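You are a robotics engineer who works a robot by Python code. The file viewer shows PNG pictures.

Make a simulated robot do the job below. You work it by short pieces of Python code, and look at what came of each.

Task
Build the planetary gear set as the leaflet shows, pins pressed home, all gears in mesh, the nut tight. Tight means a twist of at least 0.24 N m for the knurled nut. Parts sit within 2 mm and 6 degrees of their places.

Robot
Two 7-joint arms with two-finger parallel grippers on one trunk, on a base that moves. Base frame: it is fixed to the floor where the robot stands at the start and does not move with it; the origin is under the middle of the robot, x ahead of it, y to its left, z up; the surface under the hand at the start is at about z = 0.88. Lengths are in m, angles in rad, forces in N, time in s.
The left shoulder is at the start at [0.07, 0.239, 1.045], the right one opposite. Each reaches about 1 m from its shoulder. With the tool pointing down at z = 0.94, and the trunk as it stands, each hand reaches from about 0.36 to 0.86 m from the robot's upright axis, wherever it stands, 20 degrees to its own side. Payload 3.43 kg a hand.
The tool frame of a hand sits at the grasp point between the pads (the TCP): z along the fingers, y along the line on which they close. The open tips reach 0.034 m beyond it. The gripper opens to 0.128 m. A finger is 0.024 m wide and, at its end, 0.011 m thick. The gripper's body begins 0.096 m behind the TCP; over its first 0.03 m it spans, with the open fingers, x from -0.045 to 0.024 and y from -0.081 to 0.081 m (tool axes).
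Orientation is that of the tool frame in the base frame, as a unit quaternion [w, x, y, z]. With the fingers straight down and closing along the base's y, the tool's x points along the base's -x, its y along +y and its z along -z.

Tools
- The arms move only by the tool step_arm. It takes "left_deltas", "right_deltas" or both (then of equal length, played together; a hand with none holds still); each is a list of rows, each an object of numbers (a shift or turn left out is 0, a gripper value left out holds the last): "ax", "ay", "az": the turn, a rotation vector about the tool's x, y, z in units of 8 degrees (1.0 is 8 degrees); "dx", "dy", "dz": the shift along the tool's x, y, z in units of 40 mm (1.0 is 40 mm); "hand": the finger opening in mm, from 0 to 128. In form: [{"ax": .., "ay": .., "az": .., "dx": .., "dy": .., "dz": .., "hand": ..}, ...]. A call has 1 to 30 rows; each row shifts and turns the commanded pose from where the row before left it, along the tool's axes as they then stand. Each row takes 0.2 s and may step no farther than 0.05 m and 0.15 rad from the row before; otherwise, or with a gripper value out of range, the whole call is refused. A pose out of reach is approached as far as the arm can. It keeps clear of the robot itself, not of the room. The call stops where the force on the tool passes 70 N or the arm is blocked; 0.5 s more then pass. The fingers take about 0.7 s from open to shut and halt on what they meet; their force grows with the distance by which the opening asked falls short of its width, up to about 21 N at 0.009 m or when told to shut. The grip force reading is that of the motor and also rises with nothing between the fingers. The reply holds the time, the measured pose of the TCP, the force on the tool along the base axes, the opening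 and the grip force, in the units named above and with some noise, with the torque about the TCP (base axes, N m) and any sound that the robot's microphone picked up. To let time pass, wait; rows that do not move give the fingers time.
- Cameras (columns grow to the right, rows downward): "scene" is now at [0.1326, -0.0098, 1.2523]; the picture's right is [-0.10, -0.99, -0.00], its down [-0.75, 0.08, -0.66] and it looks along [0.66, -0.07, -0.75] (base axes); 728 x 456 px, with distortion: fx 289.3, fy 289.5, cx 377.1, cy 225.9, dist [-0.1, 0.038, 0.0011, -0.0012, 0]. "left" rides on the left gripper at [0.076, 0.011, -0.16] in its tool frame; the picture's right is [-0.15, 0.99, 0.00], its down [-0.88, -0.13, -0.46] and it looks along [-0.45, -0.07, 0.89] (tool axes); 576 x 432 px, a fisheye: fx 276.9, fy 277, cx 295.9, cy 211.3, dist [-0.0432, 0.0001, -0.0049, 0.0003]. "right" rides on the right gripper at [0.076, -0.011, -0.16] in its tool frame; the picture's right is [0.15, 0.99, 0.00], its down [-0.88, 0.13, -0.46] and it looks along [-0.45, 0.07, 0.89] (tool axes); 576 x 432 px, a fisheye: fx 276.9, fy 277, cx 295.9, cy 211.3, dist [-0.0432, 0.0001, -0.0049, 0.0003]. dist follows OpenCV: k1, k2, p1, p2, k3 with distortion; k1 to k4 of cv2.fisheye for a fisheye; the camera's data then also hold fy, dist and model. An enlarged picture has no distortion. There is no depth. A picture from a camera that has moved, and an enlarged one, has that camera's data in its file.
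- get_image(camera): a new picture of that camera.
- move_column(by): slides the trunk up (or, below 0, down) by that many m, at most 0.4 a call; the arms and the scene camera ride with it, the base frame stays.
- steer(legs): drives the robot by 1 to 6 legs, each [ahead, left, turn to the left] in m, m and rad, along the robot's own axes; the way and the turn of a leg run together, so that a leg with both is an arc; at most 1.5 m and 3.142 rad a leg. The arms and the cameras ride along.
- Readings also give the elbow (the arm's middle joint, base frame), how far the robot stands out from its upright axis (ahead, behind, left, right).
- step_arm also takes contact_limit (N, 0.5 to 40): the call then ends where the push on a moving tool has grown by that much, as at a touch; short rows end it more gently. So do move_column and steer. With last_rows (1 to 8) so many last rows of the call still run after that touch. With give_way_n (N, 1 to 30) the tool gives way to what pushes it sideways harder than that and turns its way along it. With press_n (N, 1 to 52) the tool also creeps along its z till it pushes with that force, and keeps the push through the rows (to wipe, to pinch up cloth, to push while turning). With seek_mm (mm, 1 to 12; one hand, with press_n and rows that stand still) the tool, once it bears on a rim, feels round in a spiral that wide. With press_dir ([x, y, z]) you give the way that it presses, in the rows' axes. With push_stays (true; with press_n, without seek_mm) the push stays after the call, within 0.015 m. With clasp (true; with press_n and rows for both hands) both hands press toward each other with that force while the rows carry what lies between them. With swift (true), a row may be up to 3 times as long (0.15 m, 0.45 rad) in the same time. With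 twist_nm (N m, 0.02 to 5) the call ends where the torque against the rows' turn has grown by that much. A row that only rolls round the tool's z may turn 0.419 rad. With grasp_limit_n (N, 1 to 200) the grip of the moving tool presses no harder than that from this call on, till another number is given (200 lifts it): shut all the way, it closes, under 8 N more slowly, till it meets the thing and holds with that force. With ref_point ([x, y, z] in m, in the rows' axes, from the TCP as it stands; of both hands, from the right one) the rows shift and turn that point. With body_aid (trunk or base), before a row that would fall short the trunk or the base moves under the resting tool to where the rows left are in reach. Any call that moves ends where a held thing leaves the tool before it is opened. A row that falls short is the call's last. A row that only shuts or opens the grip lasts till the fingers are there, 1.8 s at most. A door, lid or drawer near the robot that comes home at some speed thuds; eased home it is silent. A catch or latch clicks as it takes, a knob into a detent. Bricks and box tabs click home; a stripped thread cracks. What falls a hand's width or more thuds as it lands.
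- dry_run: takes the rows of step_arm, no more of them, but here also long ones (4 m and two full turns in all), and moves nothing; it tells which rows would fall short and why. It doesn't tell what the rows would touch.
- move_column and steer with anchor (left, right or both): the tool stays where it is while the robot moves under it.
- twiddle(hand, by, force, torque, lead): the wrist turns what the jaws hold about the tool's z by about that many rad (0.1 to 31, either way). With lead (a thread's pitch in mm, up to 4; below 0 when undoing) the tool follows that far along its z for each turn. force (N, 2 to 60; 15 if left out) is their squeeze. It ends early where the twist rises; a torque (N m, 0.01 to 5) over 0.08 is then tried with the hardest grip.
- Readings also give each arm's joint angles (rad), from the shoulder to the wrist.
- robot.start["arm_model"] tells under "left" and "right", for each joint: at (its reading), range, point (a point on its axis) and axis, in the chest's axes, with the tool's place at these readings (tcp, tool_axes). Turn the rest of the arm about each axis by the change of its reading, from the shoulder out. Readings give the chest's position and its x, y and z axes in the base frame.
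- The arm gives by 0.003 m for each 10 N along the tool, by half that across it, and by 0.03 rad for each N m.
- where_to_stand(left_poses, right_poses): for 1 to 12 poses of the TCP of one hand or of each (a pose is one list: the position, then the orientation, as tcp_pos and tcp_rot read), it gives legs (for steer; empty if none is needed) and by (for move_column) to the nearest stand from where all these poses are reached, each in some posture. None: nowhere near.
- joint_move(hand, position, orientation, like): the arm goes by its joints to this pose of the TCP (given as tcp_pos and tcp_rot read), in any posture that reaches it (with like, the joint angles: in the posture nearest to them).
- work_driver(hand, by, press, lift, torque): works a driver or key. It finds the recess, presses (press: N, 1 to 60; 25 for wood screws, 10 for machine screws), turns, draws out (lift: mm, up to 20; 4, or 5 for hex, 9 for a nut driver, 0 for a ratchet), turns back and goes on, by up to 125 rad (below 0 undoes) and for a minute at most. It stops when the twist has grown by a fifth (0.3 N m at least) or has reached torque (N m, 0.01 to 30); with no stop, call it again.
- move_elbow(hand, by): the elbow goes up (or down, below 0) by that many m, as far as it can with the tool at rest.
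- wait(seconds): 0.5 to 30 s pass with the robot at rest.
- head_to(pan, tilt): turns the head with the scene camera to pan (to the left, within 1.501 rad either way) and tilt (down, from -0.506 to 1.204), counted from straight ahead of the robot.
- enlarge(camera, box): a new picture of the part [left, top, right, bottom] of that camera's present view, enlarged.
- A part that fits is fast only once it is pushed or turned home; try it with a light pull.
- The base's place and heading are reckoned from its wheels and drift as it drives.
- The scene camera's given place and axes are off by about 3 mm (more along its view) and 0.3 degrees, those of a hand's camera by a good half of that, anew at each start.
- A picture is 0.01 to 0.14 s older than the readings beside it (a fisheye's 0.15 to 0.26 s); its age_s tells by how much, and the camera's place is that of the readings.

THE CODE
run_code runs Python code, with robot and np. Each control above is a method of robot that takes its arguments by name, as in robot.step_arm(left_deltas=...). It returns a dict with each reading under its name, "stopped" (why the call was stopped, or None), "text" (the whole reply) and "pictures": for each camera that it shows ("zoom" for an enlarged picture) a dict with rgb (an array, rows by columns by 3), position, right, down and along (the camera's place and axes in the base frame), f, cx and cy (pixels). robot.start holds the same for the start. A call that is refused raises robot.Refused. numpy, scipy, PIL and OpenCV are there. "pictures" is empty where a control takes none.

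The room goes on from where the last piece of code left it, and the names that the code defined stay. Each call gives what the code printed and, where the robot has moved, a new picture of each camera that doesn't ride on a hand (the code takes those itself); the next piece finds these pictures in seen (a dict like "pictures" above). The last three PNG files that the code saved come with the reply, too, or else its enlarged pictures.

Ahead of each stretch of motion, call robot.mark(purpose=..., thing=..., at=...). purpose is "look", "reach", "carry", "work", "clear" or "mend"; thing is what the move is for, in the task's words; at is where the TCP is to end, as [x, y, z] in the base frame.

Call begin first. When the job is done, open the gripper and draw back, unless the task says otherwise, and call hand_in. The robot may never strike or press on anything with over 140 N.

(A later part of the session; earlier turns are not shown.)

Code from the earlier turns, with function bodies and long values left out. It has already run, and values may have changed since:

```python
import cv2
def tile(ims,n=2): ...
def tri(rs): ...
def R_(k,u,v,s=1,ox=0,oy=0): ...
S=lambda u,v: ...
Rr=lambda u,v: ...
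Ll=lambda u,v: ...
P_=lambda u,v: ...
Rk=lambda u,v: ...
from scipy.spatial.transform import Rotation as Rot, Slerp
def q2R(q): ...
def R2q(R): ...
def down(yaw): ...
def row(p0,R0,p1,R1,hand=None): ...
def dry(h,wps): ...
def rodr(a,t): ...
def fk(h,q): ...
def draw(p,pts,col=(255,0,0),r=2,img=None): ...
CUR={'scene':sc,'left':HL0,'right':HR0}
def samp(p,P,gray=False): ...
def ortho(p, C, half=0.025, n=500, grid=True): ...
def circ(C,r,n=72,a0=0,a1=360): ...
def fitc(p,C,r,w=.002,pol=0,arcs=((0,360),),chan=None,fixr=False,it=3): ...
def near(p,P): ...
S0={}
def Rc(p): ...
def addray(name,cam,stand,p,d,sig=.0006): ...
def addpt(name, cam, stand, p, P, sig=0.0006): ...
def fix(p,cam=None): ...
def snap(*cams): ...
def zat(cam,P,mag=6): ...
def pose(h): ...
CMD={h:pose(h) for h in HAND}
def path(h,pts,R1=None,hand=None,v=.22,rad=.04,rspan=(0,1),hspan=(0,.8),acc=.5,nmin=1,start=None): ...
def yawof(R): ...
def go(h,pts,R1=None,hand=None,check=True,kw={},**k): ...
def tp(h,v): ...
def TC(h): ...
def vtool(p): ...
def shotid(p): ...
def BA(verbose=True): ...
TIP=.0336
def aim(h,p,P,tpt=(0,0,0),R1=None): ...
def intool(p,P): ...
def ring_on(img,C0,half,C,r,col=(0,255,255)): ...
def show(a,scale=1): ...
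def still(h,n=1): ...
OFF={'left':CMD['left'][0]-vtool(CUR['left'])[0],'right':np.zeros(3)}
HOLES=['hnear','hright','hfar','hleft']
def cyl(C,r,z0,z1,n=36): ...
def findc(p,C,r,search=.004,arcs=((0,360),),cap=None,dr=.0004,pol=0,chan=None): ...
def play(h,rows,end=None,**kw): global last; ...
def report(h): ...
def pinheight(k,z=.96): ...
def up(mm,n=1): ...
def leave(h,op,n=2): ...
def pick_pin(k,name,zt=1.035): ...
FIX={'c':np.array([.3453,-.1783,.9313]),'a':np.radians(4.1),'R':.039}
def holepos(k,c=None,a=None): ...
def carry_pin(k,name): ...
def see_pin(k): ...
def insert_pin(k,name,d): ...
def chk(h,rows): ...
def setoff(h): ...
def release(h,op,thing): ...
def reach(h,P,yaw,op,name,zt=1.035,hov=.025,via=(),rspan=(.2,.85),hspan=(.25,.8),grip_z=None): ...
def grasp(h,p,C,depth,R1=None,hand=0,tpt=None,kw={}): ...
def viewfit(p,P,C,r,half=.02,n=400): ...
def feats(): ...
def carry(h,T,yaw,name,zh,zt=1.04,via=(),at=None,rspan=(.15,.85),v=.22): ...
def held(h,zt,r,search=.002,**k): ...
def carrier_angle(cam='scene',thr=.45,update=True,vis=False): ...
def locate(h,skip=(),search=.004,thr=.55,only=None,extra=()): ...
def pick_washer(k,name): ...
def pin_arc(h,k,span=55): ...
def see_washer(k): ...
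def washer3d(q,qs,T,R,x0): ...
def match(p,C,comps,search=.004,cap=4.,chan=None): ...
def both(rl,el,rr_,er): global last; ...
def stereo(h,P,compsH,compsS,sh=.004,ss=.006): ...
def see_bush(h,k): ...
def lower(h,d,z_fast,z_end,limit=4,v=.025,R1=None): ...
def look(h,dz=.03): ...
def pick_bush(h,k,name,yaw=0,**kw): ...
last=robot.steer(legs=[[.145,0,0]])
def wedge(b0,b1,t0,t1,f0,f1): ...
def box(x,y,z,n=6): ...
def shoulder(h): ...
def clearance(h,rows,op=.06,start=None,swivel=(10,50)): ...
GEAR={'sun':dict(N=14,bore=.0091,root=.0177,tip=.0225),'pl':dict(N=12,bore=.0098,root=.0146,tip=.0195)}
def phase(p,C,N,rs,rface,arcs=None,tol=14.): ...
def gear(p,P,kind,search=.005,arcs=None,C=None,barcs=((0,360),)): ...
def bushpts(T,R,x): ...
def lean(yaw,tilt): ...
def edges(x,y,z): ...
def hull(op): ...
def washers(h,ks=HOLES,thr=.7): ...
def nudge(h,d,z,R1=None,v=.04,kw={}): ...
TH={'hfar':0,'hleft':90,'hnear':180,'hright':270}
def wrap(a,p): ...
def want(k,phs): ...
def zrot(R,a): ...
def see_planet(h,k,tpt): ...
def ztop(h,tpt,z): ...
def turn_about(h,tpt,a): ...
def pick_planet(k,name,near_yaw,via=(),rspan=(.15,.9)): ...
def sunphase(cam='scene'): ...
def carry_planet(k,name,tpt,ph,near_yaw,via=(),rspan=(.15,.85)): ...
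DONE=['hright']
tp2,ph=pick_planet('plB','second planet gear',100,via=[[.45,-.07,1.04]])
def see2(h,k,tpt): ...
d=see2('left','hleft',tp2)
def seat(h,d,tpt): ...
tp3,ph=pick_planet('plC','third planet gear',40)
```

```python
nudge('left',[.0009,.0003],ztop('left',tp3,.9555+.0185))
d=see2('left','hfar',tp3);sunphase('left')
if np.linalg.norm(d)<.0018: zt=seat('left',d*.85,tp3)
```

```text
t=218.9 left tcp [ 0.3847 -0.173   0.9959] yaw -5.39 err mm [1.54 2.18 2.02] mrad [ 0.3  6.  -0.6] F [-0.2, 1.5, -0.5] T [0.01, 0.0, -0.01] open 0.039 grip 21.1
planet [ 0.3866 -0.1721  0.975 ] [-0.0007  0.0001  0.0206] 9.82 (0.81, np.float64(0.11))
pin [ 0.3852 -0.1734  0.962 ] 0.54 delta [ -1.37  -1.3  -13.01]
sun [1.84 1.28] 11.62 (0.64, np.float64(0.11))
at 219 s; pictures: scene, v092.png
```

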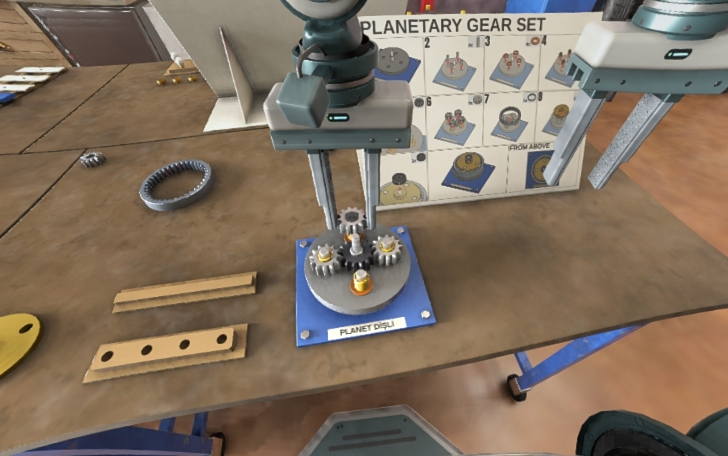

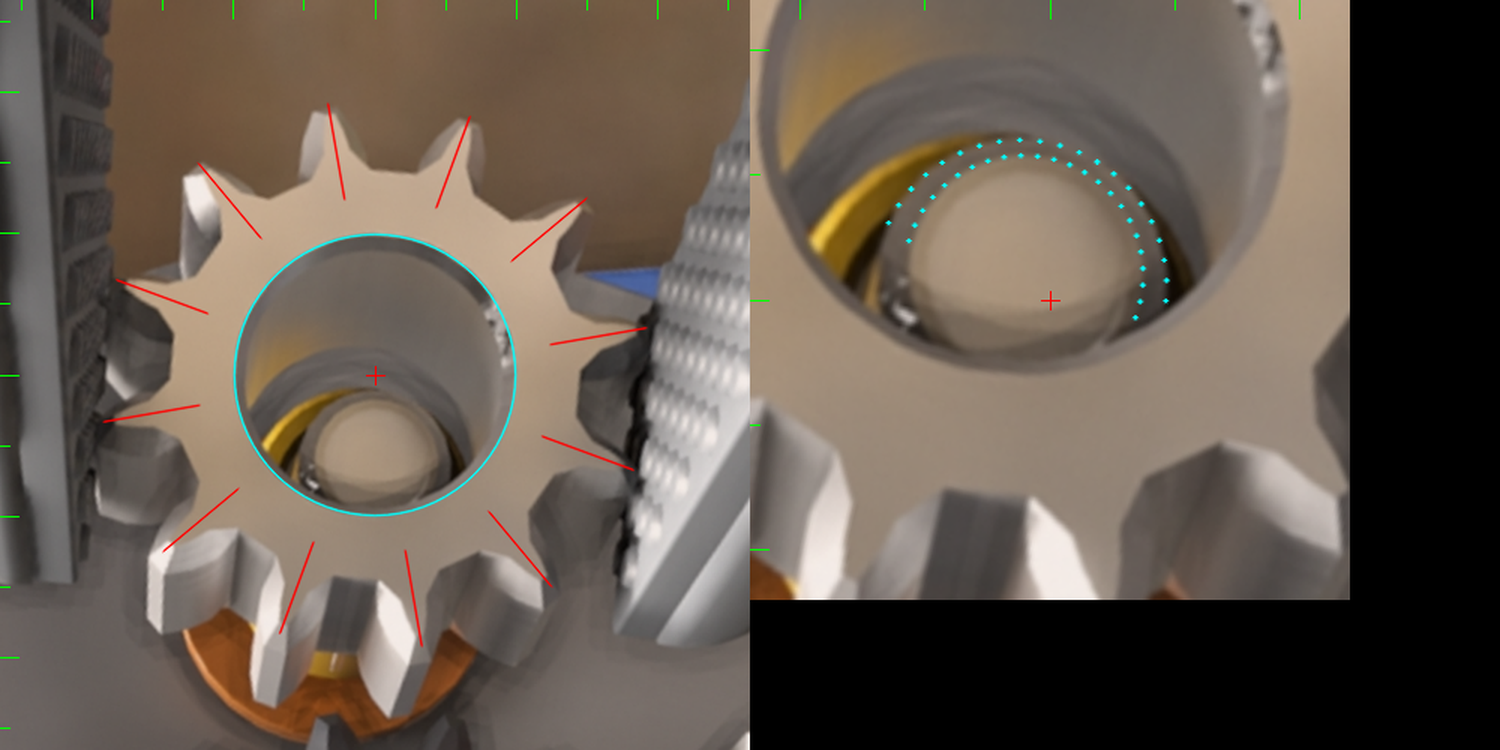

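```python
def seat(h,d,tpt):
    z=lower(h,d,ztop(h,tpt,.9725),ztop(h,tpt,.9512),limit=7,v=.02)
    T,R=vtool(CUR[h]);zt=(T+R.apply(tpt))[2];print('top',zt);snap('right')
    show(tile([zat(h,T+R.apply(tpt),4.5),zat('scene',FIX['c']+[0,0,.02],5)]),1.25);return zt
zt=seat('left',[-.0013,-.001],tp3)
```

```text
t=221.2 left tcp [ 0.383  -0.1739  0.9753] yaw -5.39 err mm [1.14 2.28 5.23] mrad [ 0.3  6.  -0.6] F [0.6, 0.9, 0.2] T [0.01, 0.02, 0.02] open 0.039 grip 21.1
   > stopped in row 7 (left hand): the force on the tool changed by as much as was asked; the commanded pose now lies on the row's line, as far along as the tool got
z 0.9752
top 0.9545674914436395
at 221 s; pictures: scene, v093.png
```

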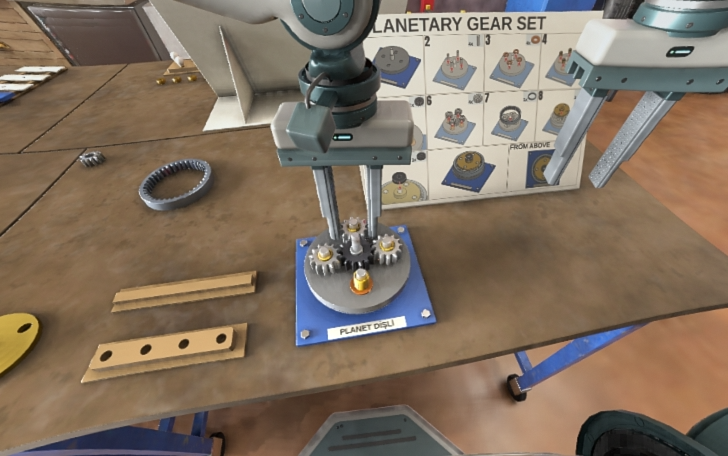

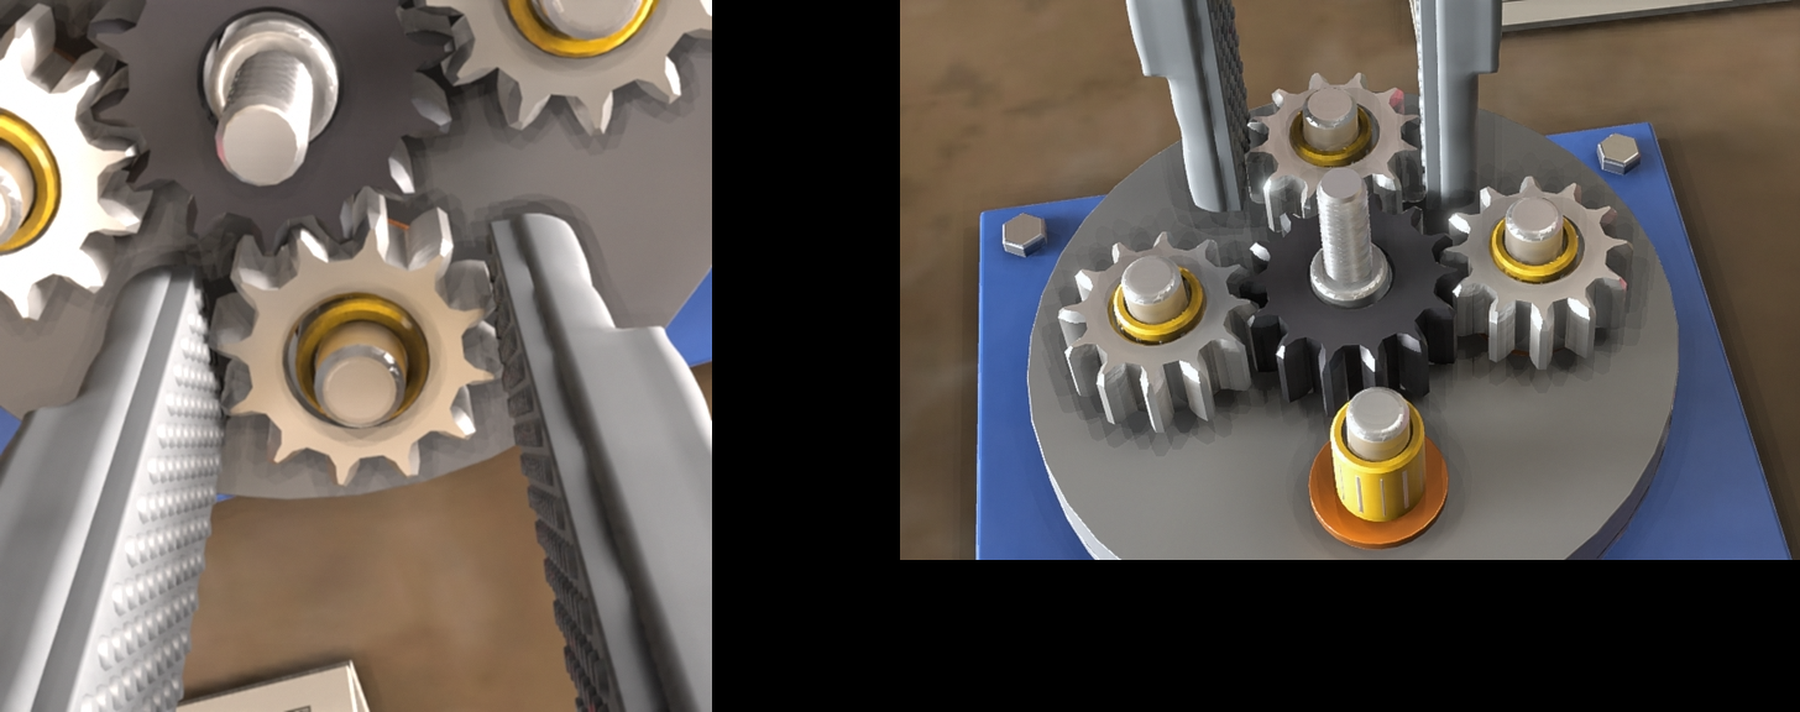

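```python
DONE.append('hfar')
release('left',45,'third planet gear');OFF['left']=np.array([-.001,-.001,0])
tp4,ph=pick_planet('plD','fourth planet gear',25)
dt=carry_planet('hnear','fourth planet gear',tp4,ph,4.15,via=[[.36,-.08,1.042]])
print(last['left_joint angles'])
```

```text
t=221.7 left tcp [ 0.3824 -0.1758  0.9755] yaw -5.39 err mm [0.54 0.38 0.33] mrad [ 2.3  5.9 -0.6] F [-0.4, 0.1, 0.0] T [0.0, 0.01, 0.0] open 0.0452 grip 0.0
clearance (hand, forearm) {'leaflet': array([0.108, 0.191]), 'board': array([0.123, 0.173])} shoulder-wrist 0.438 0.737
t=226.8 left tcp [0.7083 0.4022 0.9548] yaw 19.23 err mm [ 4.8  0.2 -0.2] mrad [-2.3  1.6 -1.8] F [0.5, 0.6, 0.2] T [-0.03, 0.03, 0.0] open 0.0552 grip 0.1
plD [0.7056 0.4001 0.8985] 4.495878225131082 (0.77, np.float64(0.13)) [ 0.0035 -0.0006  0.055 ]
t=228.5 left tcp [0.7037 0.4012 0.9199] yaw 19.23 err mm [ 3.42  1.08 -0.75] mrad [-2.3  1.6 -3.4] F [0.1, 1.1, 0.3] T [0.0, -0.01, -0.02] open 0.0393 grip 20.8
held [-0.0017 -0.      0.0206] 4.601602656505233 (0.78, np.float64(0.11))
sun [2.16 0.28] 10.47 (0.61, np.float64(0.12))
yaw -3.4006184305080804
clearance (hand, forearm) {'leaflet': array([0.172, 0.238]), 'board': array([0.134, 0.185])} shoulder-wrist 0.4 0.733
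t=234.1 left tcp [ 0.3044 -0.1809  1.0077] yaw -3.55 err mm [0.73 0.1  1.11] mrad [ 0.2  6.  -2.6] F [0.7, -0.5, -1.0] T [0.0, 0.0, -0.03] open 0.0393 grip 20.6
planet [ 0.3067 -0.1803  0.9869] [-0.0018 -0.      0.0206] 11.64 (0.86, np.float64(0.11)) turn 0.13532798235130628
  washer hnear [0.25 1.71] 0.74
   hright [0.76 2.84] 0.45
   hfar [-0.64  0.04] 0.55
   hleft [-4.28  4.28] 0.23
   post [0.4  1.28] 0.68
  shift mm [ 1.09  1.08 -1.85] angle 2.62 res [ 0.44  0.09 -0.44 -0.09 -0.28 -0.4 ]
delta by washers [0.   1.88] by tops [0.85 1.26] direct [-0.22  0.35] 0.64
[2.334, 0.241, -1.637, 2.25, -0.885, 1.234, -1.344]
at 234 s; pictures: scene, v094.png, v095.png, v096.png
```

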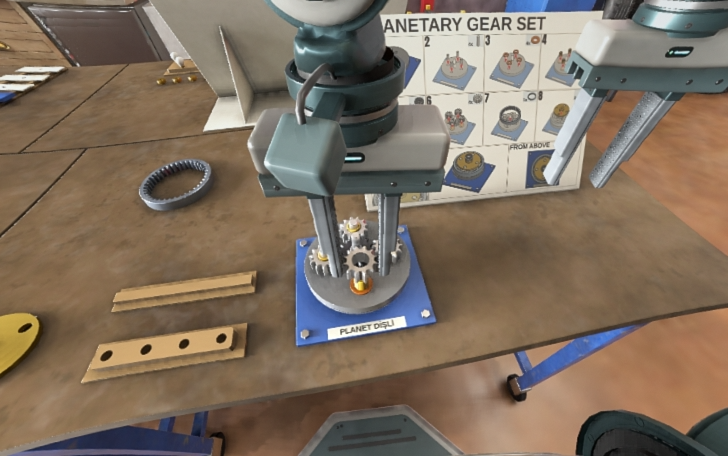

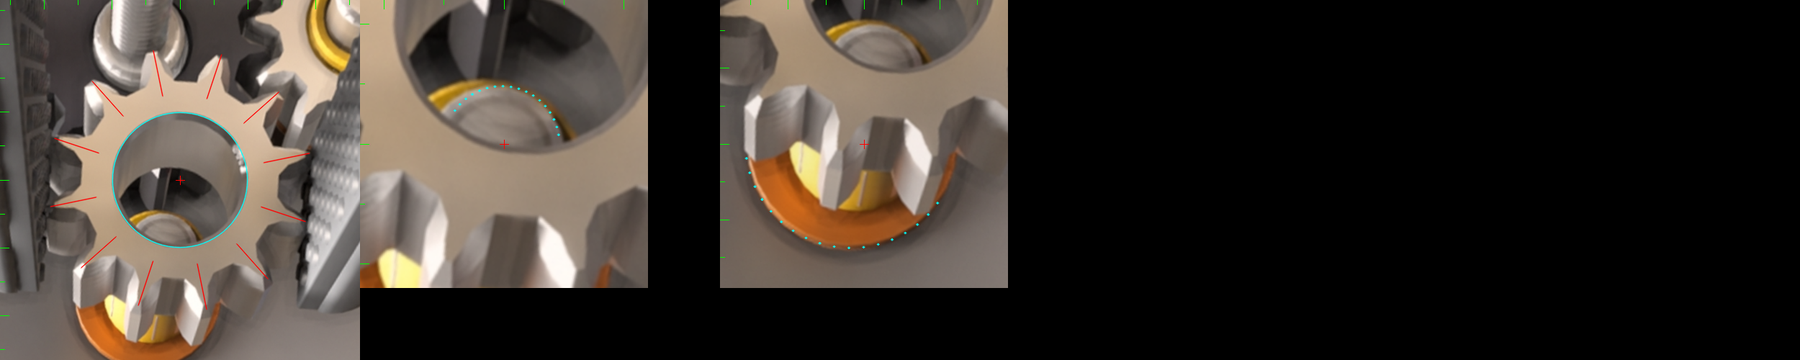

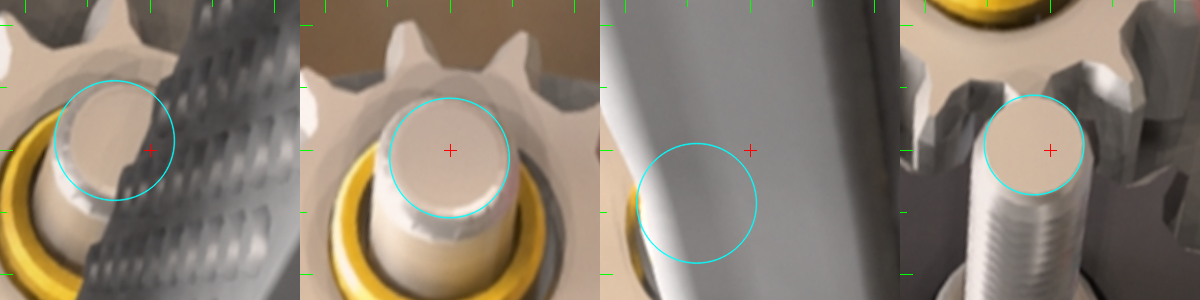

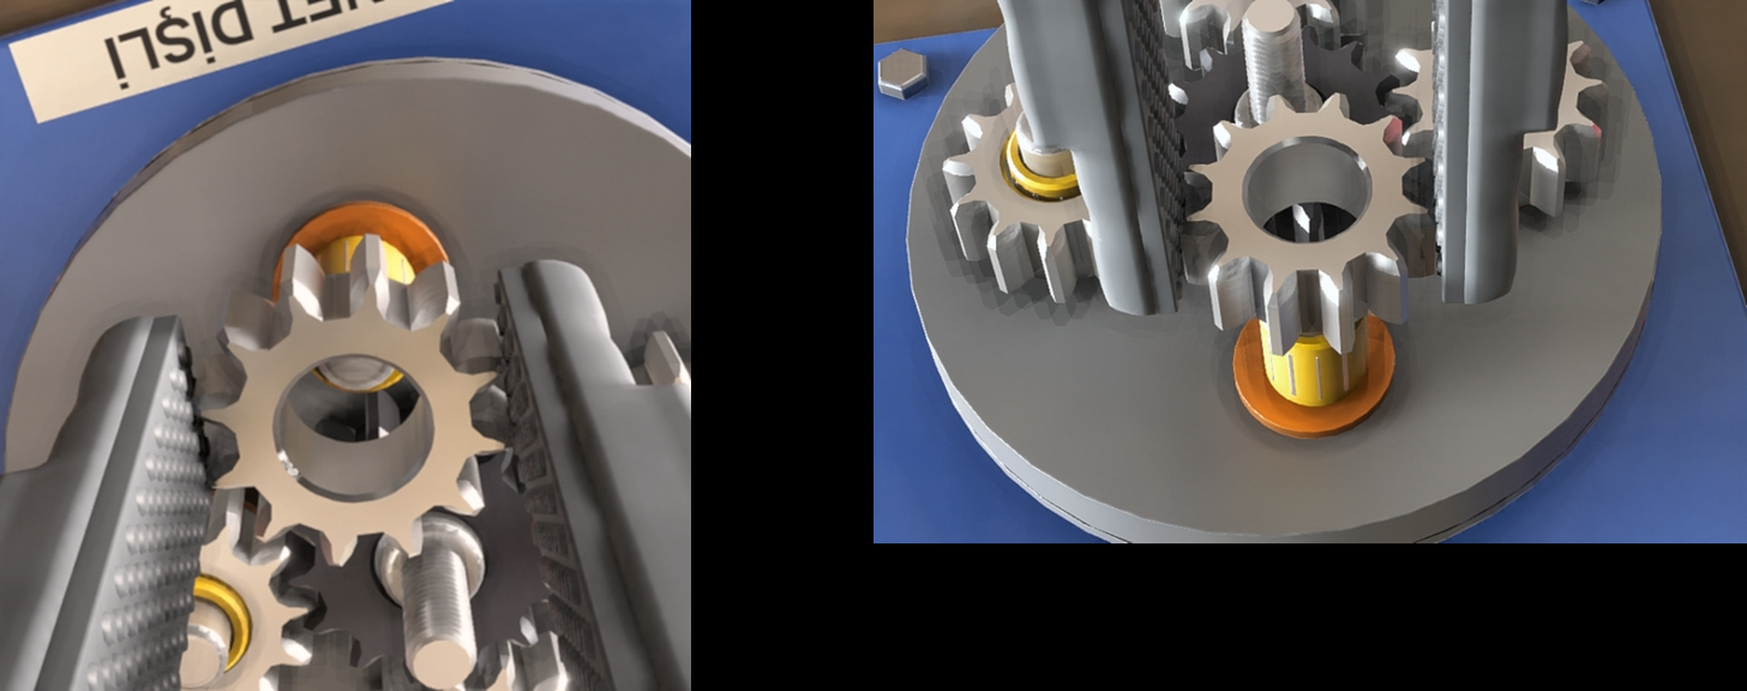

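```python
nudge('left',[-.0008,.0006],ztop('left',tp4,.9555+.0185))
d=see2('left','hnear',tp4)
if np.linalg.norm(d)<.002: zt=seat('left',d*.85,tp4)
```

```text
t=235.1 left tcp [ 0.305  -0.1812  0.9951] yaw -3.55 err mm [ 2.13 -0.8   1.36] mrad [ 0.2  6.  -2.6] F [0.7, -0.4, -0.7] T [-0.02, -0.02, -0.01] open 0.0393 grip 21.0
planet [ 0.3059 -0.1795  0.9742] [-0.0018 -0.      0.0206] 11.58 (0.84, np.float64(0.11))
pin [ 0.305  -0.1791  0.962 ] 0.66 delta [ -0.9    0.48 -12.18]
t=237.4 left tcp [ 0.3054 -0.18    0.9732] yaw -3.55 err mm [ 3.29 -0.01  2.44] mrad [ 0.1  4.  -2.6] F [-0.5, -1.3, 0.2] T [0.01, 0.02, -0.02] open 0.0393 grip 20.8
   > stopped in row 7 (left hand): the force on the tool changed by as much as was asked; the commanded pose now lies on the row's line, as far along as the tool got
z 0.9732
top 0.952588406836632
at 237 s; pictures: scene, v097.png, v098.png
```

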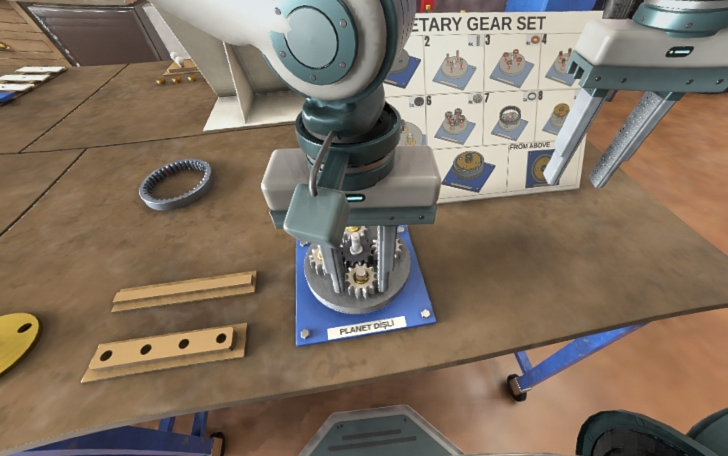

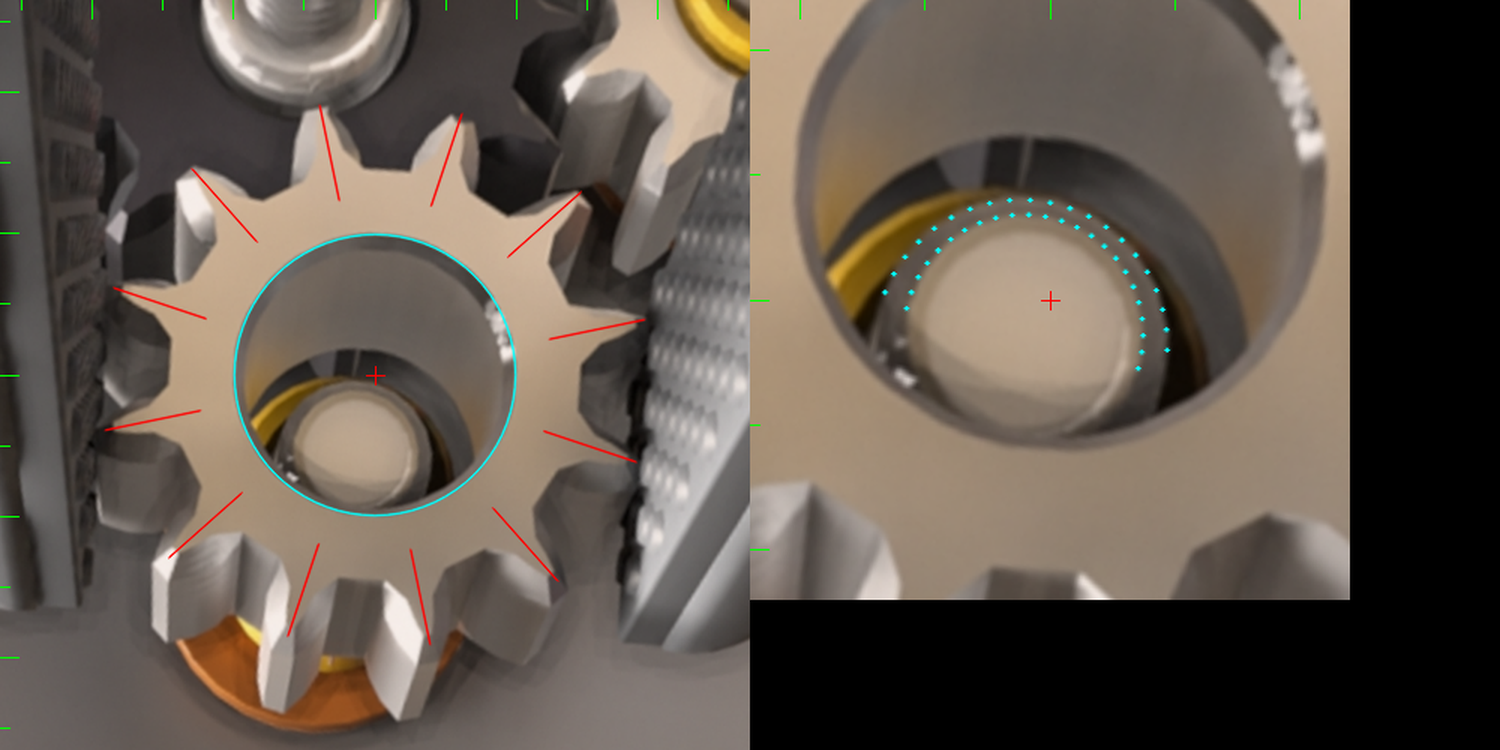

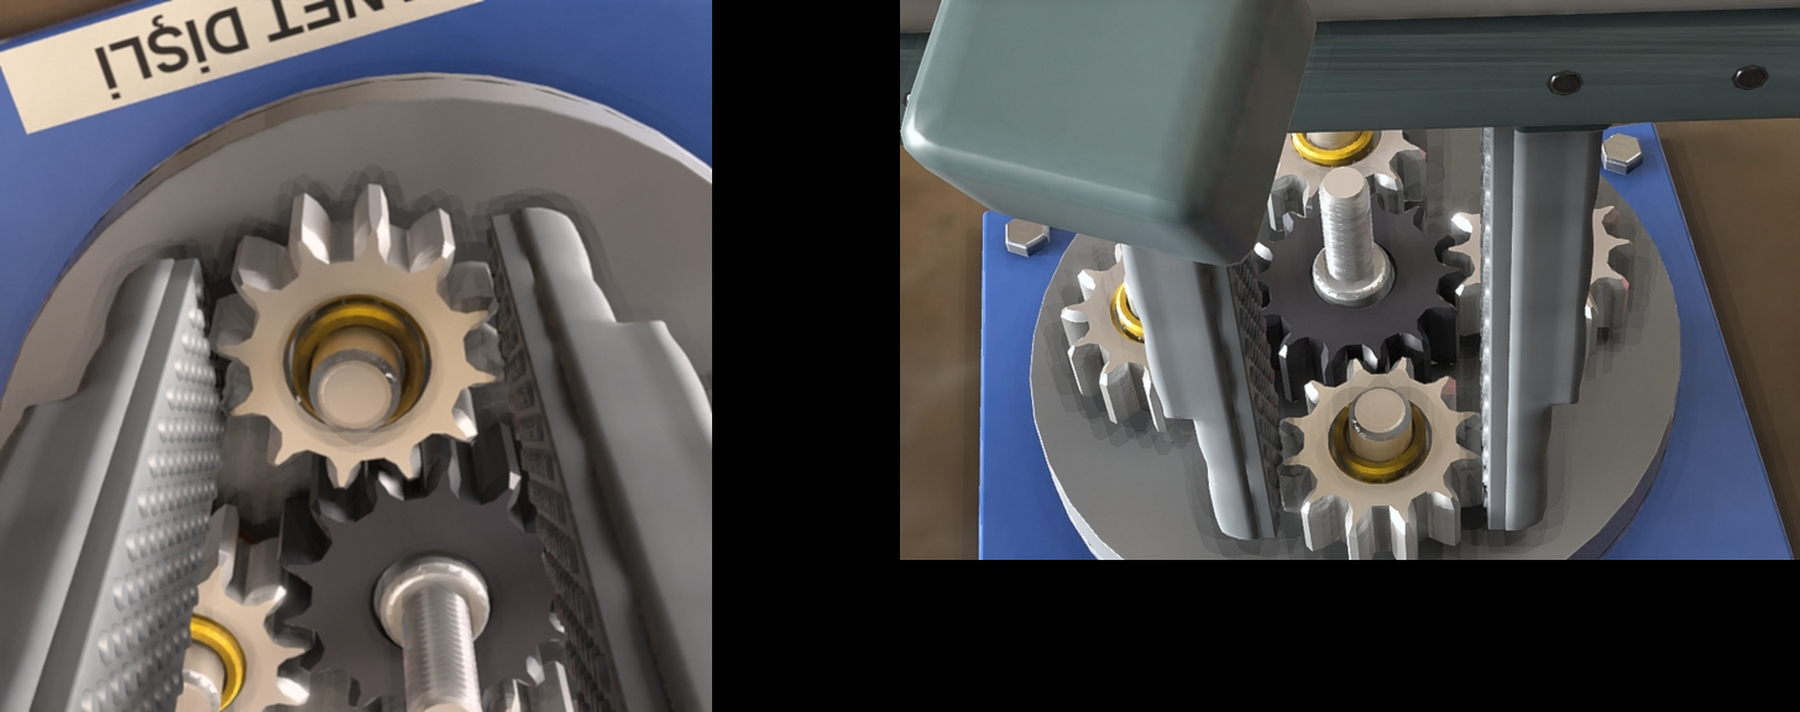

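```python
snap('scene')
pl=fix(S0['ring','left'],'left');ps=zat('scene',[.59,.17,.895],5.5)
P=np.array([.591,.168,.899])
cl,rl_,e1=findc(pl,P,.0665,.006,dr=.0012,arcs=((-20,150),));cs,rs,e2=findc(ps,P,.0665,.008,dr=.0012,arcs=((-50,110),));print(cl,rl_,e1,cs,rs,e2)
def ringphase(p,C,arcs=None):
    return phase(p,C,38,np.linspace(.0565,.0585,6),[.062,.063,.064],arcs)
def ringview(p,C,r,ph,n=900):
    half=.075;im=ortho(p,C,half,n);ring_on(im,C,half,C,r);k=(n-1)/2/half
    for i in range(38):
        a=np.radians(ph+360/38*i);f=lambda r:(int(16*((n-1)/2-r*np.sin(a)*k)),int(16*((n-1)/2-r*np.cos(a)*k)))
        cv2.line(im,f(.055),f(.062),(255,0,0),1,cv2.LINE_AA,4)
    return im
p1,q1=ringphase(pl,cl);p2,q2=ringphase(ps,cs);print(p1,q1,p2,q2)
show(tile([ringview(pl,cl,rl_,p1),ringview(ps,cs,rs,p2)]))
```

```text
[0.5931 0.1679 0.899 ] 0.06670000000000001 0.7467965772108909 [0.5913 0.169  0.899 ] 0.0669 0.46600208766892476
8.625218854678423 0.10102861696687421 8.677404221860773 0.06875947978842549
at 237 s; pictures: v099.png
```

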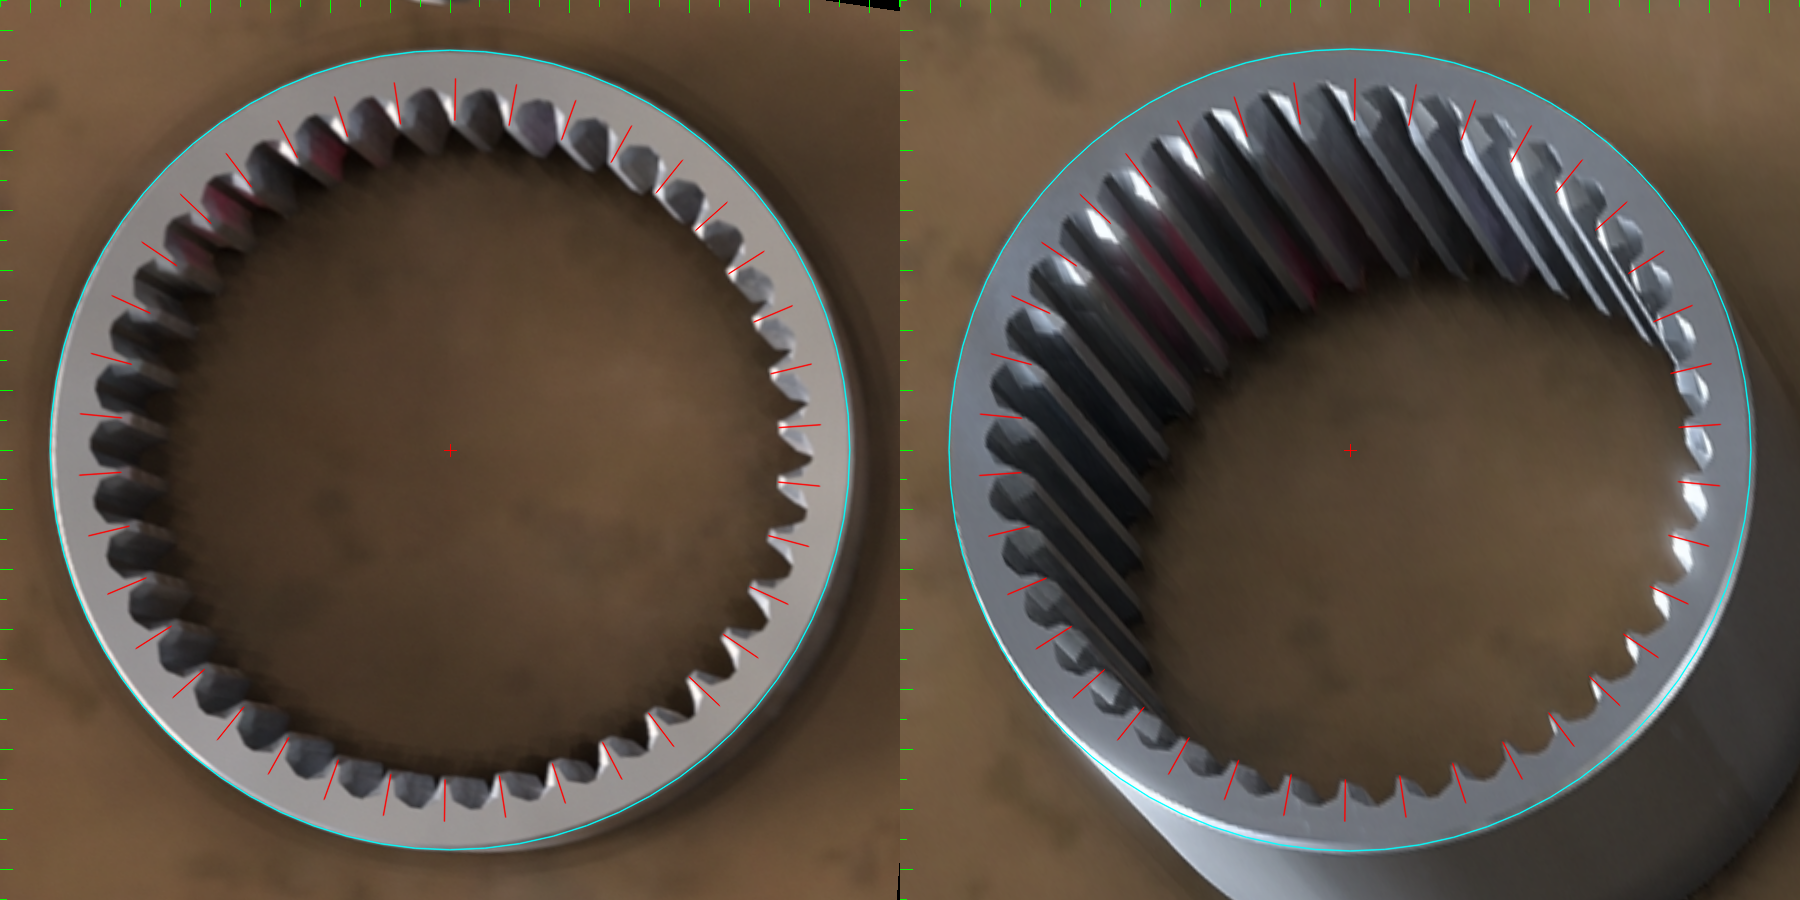

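```python
release('left',45,'fourth planet gear');OFF['left']=np.array([-.001,-.001,0])
RC=np.array([.5915,.168,.899]);RM=.06025;a=np.radians(93.9)
Pg=RC+RM*np.array([np.cos(a),np.sin(a),0])
reach('left',Pg,3.9,28,'ring gear',zt=1.04,hov=.022,grip_z=.9186)
snap('right')
def see_ring(h,C0,arcs,search=.005,mag=2.6):
    q=zat(h,C0,mag);C,r,e=findc(q,C0,.0668,search,dr=.001,arcs=arcs);ph,qq=ringphase(q,C,arcs);return q,C,r,e,ph,qq
q,C,r,e,ph,qq=see_ring('left',RC,((100,380),));print(C,r,e,ph,qq,intool(q,C))
def planets(cam,mag=6):
    ims=[];out={}
    for k in HOLES:
        P=holepos(k)*[1,1,0]+[0,0,.952];c,p_,e,im=gear(zat(cam,P,mag),P,'pl',search=.004);ims.append(im)
        th=np.degrees(FIX['a'])+TH[k];w=(th-p_)/30;fr=(th-(w+.5)*360/38)%(360/38);out[k]=(c,p_,fr)
        print(k,np.round((c-P)[:2]*1000,2),round(p_,2),e,'ring tooth at',round(fr,2))
    return out,ims
pls,ims=planets('scene');sunphase()
show(ringview(q,C,r,ph));show(tile(ims,4))
```

```text
t=237.9 left tcp [ 0.3031 -0.1788  0.974 ] yaw -3.55 err mm [0.99 1.19 0.81] mrad [ 0.1  4.  -2.6] F [-0.1, 0.4, -0.6] T [0.02, 0.0, -0.02] open 0.0451 grip 0.1
t=242.3 left tcp [0.5888 0.2266 0.9548] yaw 3.78 err mm [ 2.4  -0.51  0.2 ] mrad [-0.1  2.  -2. ] F [-0.2, 0.2, -0.3] T [0.0, 0.01, 0.01] open 0.0284 grip 0.1
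[0.5912 0.1661 0.899 ] 0.06646666666666666 0.662386603362799 9.0800097609476 0.06544618111166252 [ 0.0007 -0.0601  0.0556]
hnear [-0.24 -0.08] 11.25 (0.84, np.float64(0.13)) ring tooth at 1.66
hright [ 0.96 -0.52] 27.49 (0.74, np.float64(0.09)) ring tooth at 2.05
hfar [ 0.64 -1.28] 9.68 (0.73, np.float64(0.08)) ring tooth at 1.16
hleft [-0.48  0.92] 26.3 (0.73, np.float64(0.1)) ring tooth at 1.67
sun [2.12 0.28] 10.64 (0.62, np.float64(0.12))
at 242 s; pictures: scene, v100.png, v101.png
```

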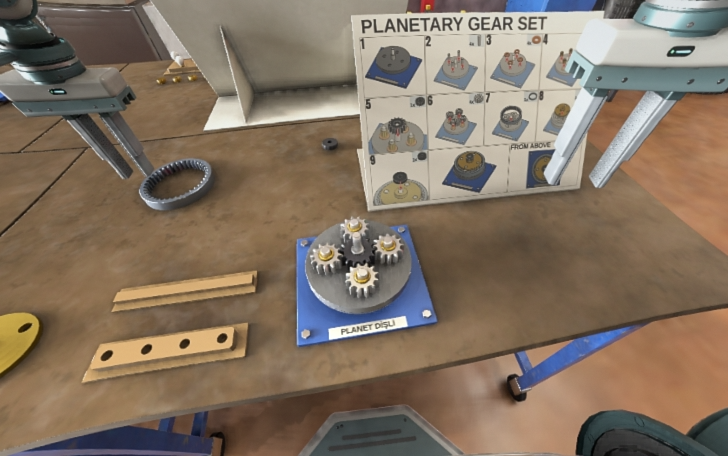

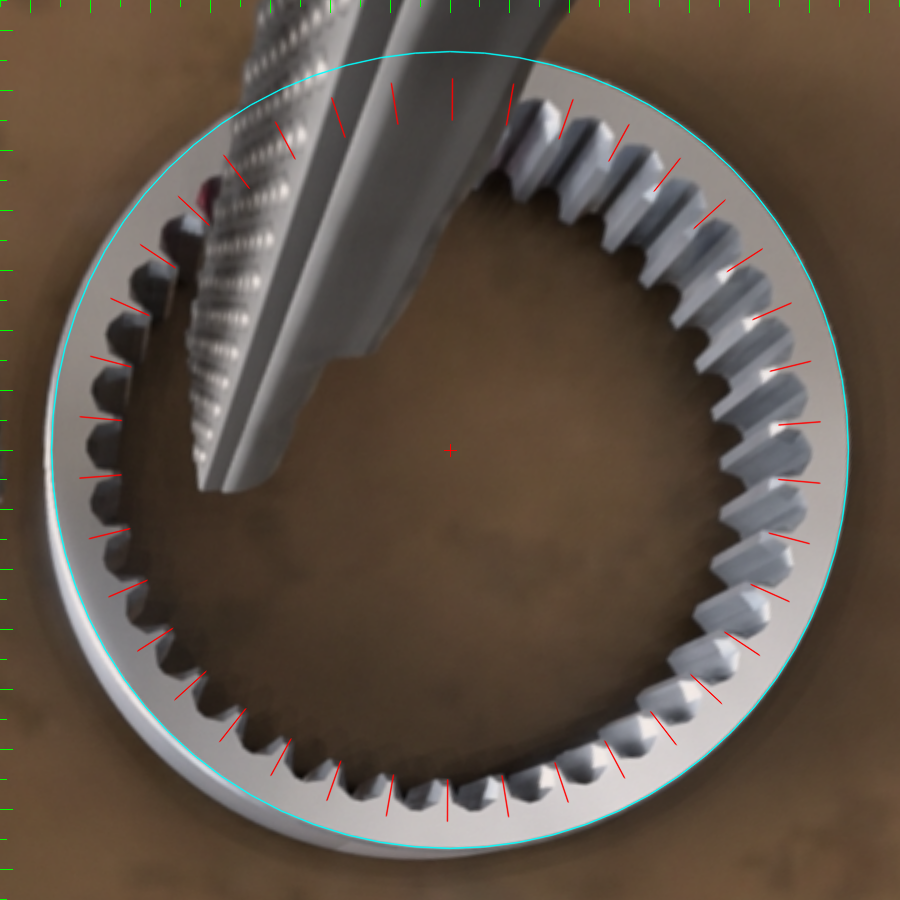

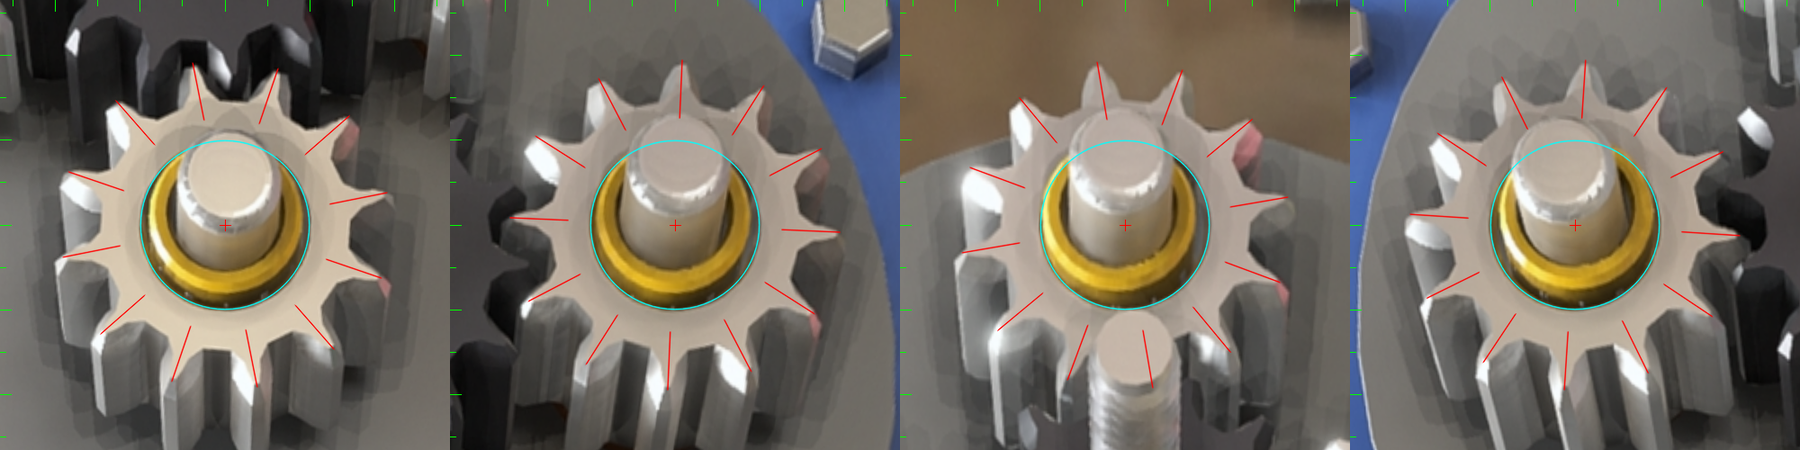

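```python
h='left';DR=.0145;tpR=np.array([0,-.0601,TIP-DR]);C[2]=.8985
R1=zrot(CMD[h][1],(8.95+9*360/38-90)-yawof(vtool(q)[1]))
grasp(h,q,C,0,R1=R1,tpt=tpR);assert .009<last['left_opening']<.016
p0=CMD[h][0];robot.mark(purpose='carry',thing='ring gear',at=[.3847,-.132,.97])
rows,end=path(h,[p0+[0,0,.05],p0+[-.02,-.03,.10]],zrot(R1,-5),v=.12,rspan=(.5,1));play(h,rows+still(h,2),end);snap(h,'scene')
from scipy.optimize import minimize
def ring3d(pics,T,R,x0,ARC):
    def pts(x,r,t,dz=0):
        Rw=R*Rot.from_rotvec([x[3],x[4],0]);return T+R.apply(x[:3])+Rw.apply(np.stack([r*np.cos(t),r*np.sin(t),dz+0*t],1))
    return pts
T,R=vtool(CUR[h]);Pt=T+R.apply(tpR);q=zat(h,Pt,2.6);qs=zat('scene',Pt,4)
t=np.radians(np.arange(0,360,5.));pts=ring3d(None,T,R,None,None);x=np.r_[tpR,0,0]
pp=np.vstack([pts(x,.0666,t),pts(x,.0666,t,.019)])
show(draw(q,pts(x,.0666,t),r=.8),2);show(draw(qs,pp,r=.7),2)
```

```text
t=243.8 left tcp [0.5863 0.2265 0.9171] yaw 3.90 err mm [ 0.89 -0.53 -0.49] mrad [-0.1  4.  -2.6] F [-0.6, -0.1, -0.4] T [-0.02, -0.02, 0.07] open 0.0124 grip 20.8
t=246.0 left tcp [0.5663 0.1974 1.0162] yaw -1.15 err mm [ 0.89  0.37 -1.39] mrad [ 0.   4.  -3.4] F [-0.3, 0.6, -5.6] T [0.35, -0.03, 0.02] open 0.0123 grip 21.1
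at 246 s; pictures: scene, v102.png, v103.png
```

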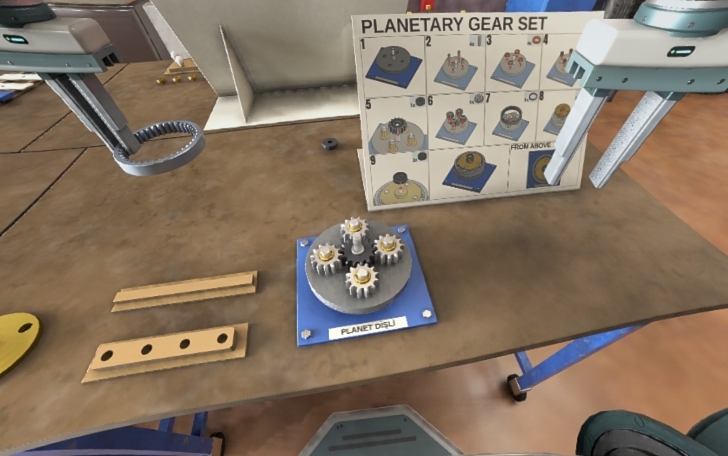

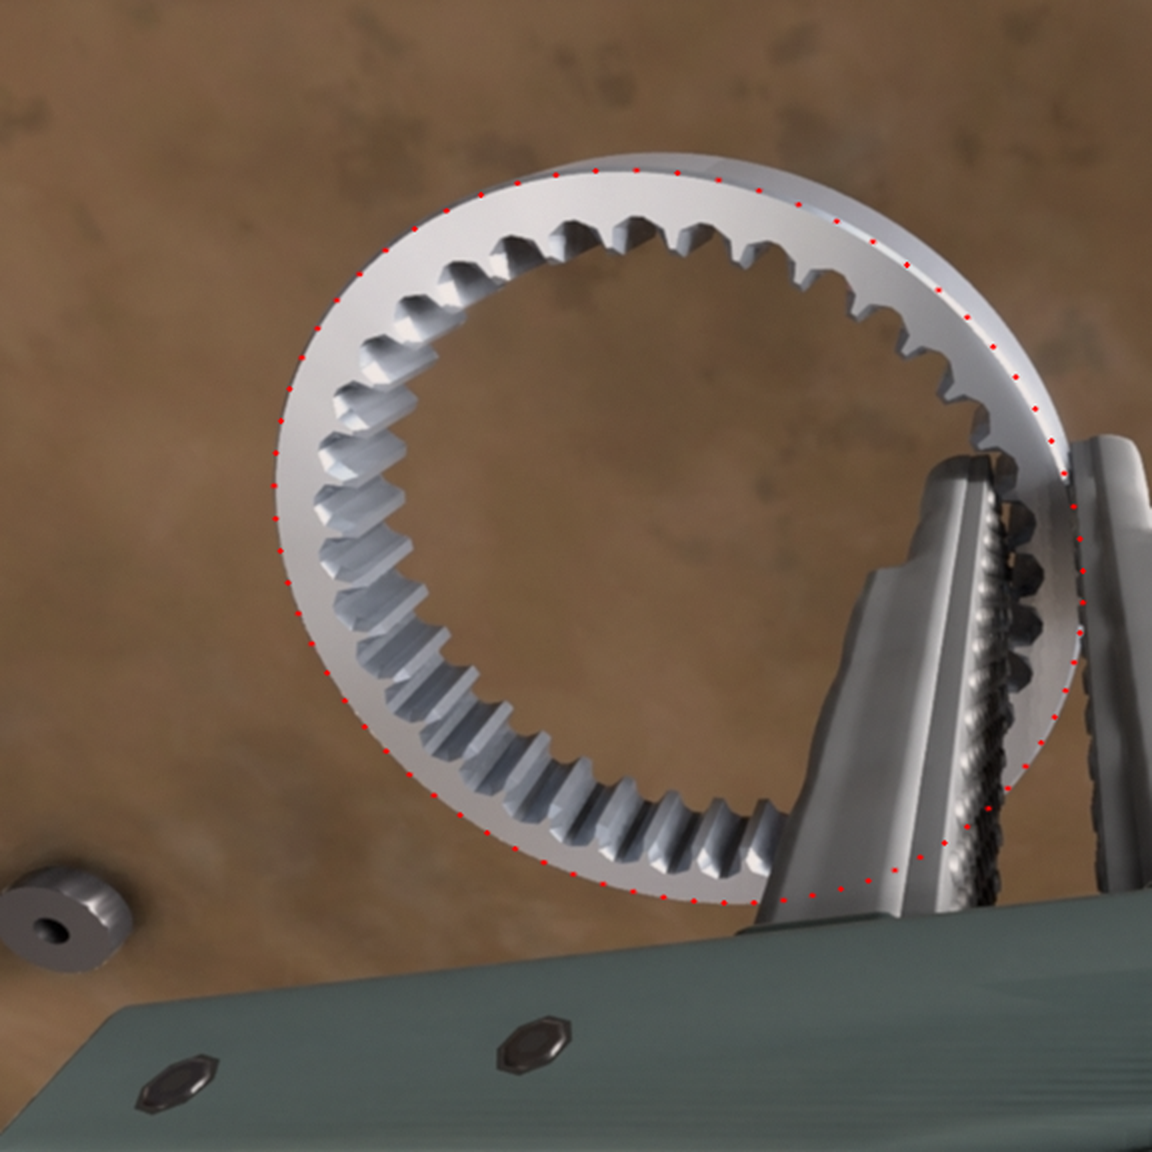

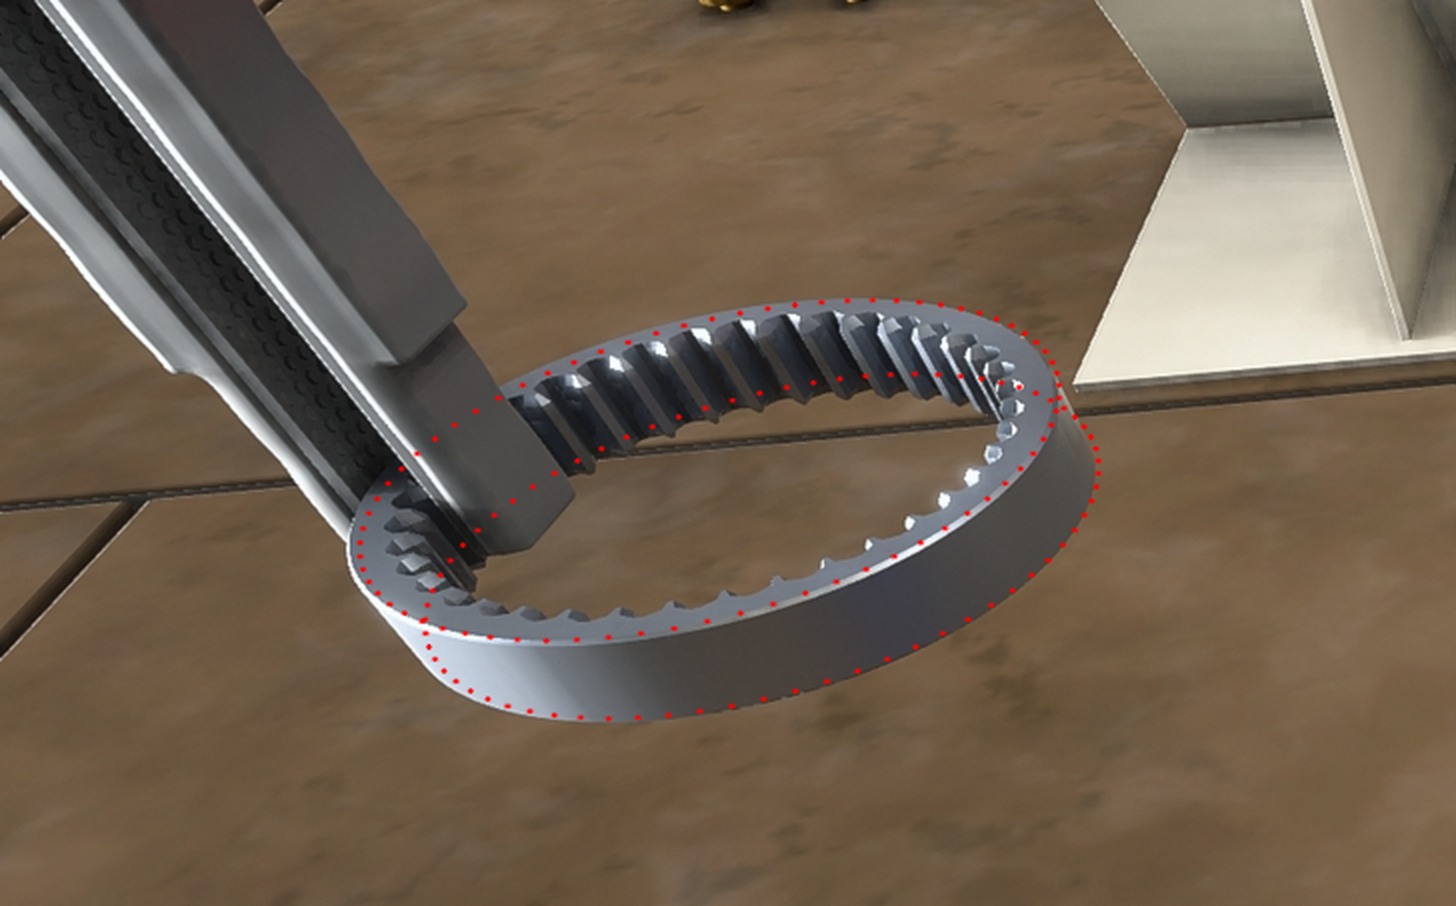

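```python
snap('scene','left','right')
show(CUR['scene'],2);show(tile([CUR['left'],CUR['right']]),1.5)
```

```text
at 246 s; pictures: v104.png, v105.png
```

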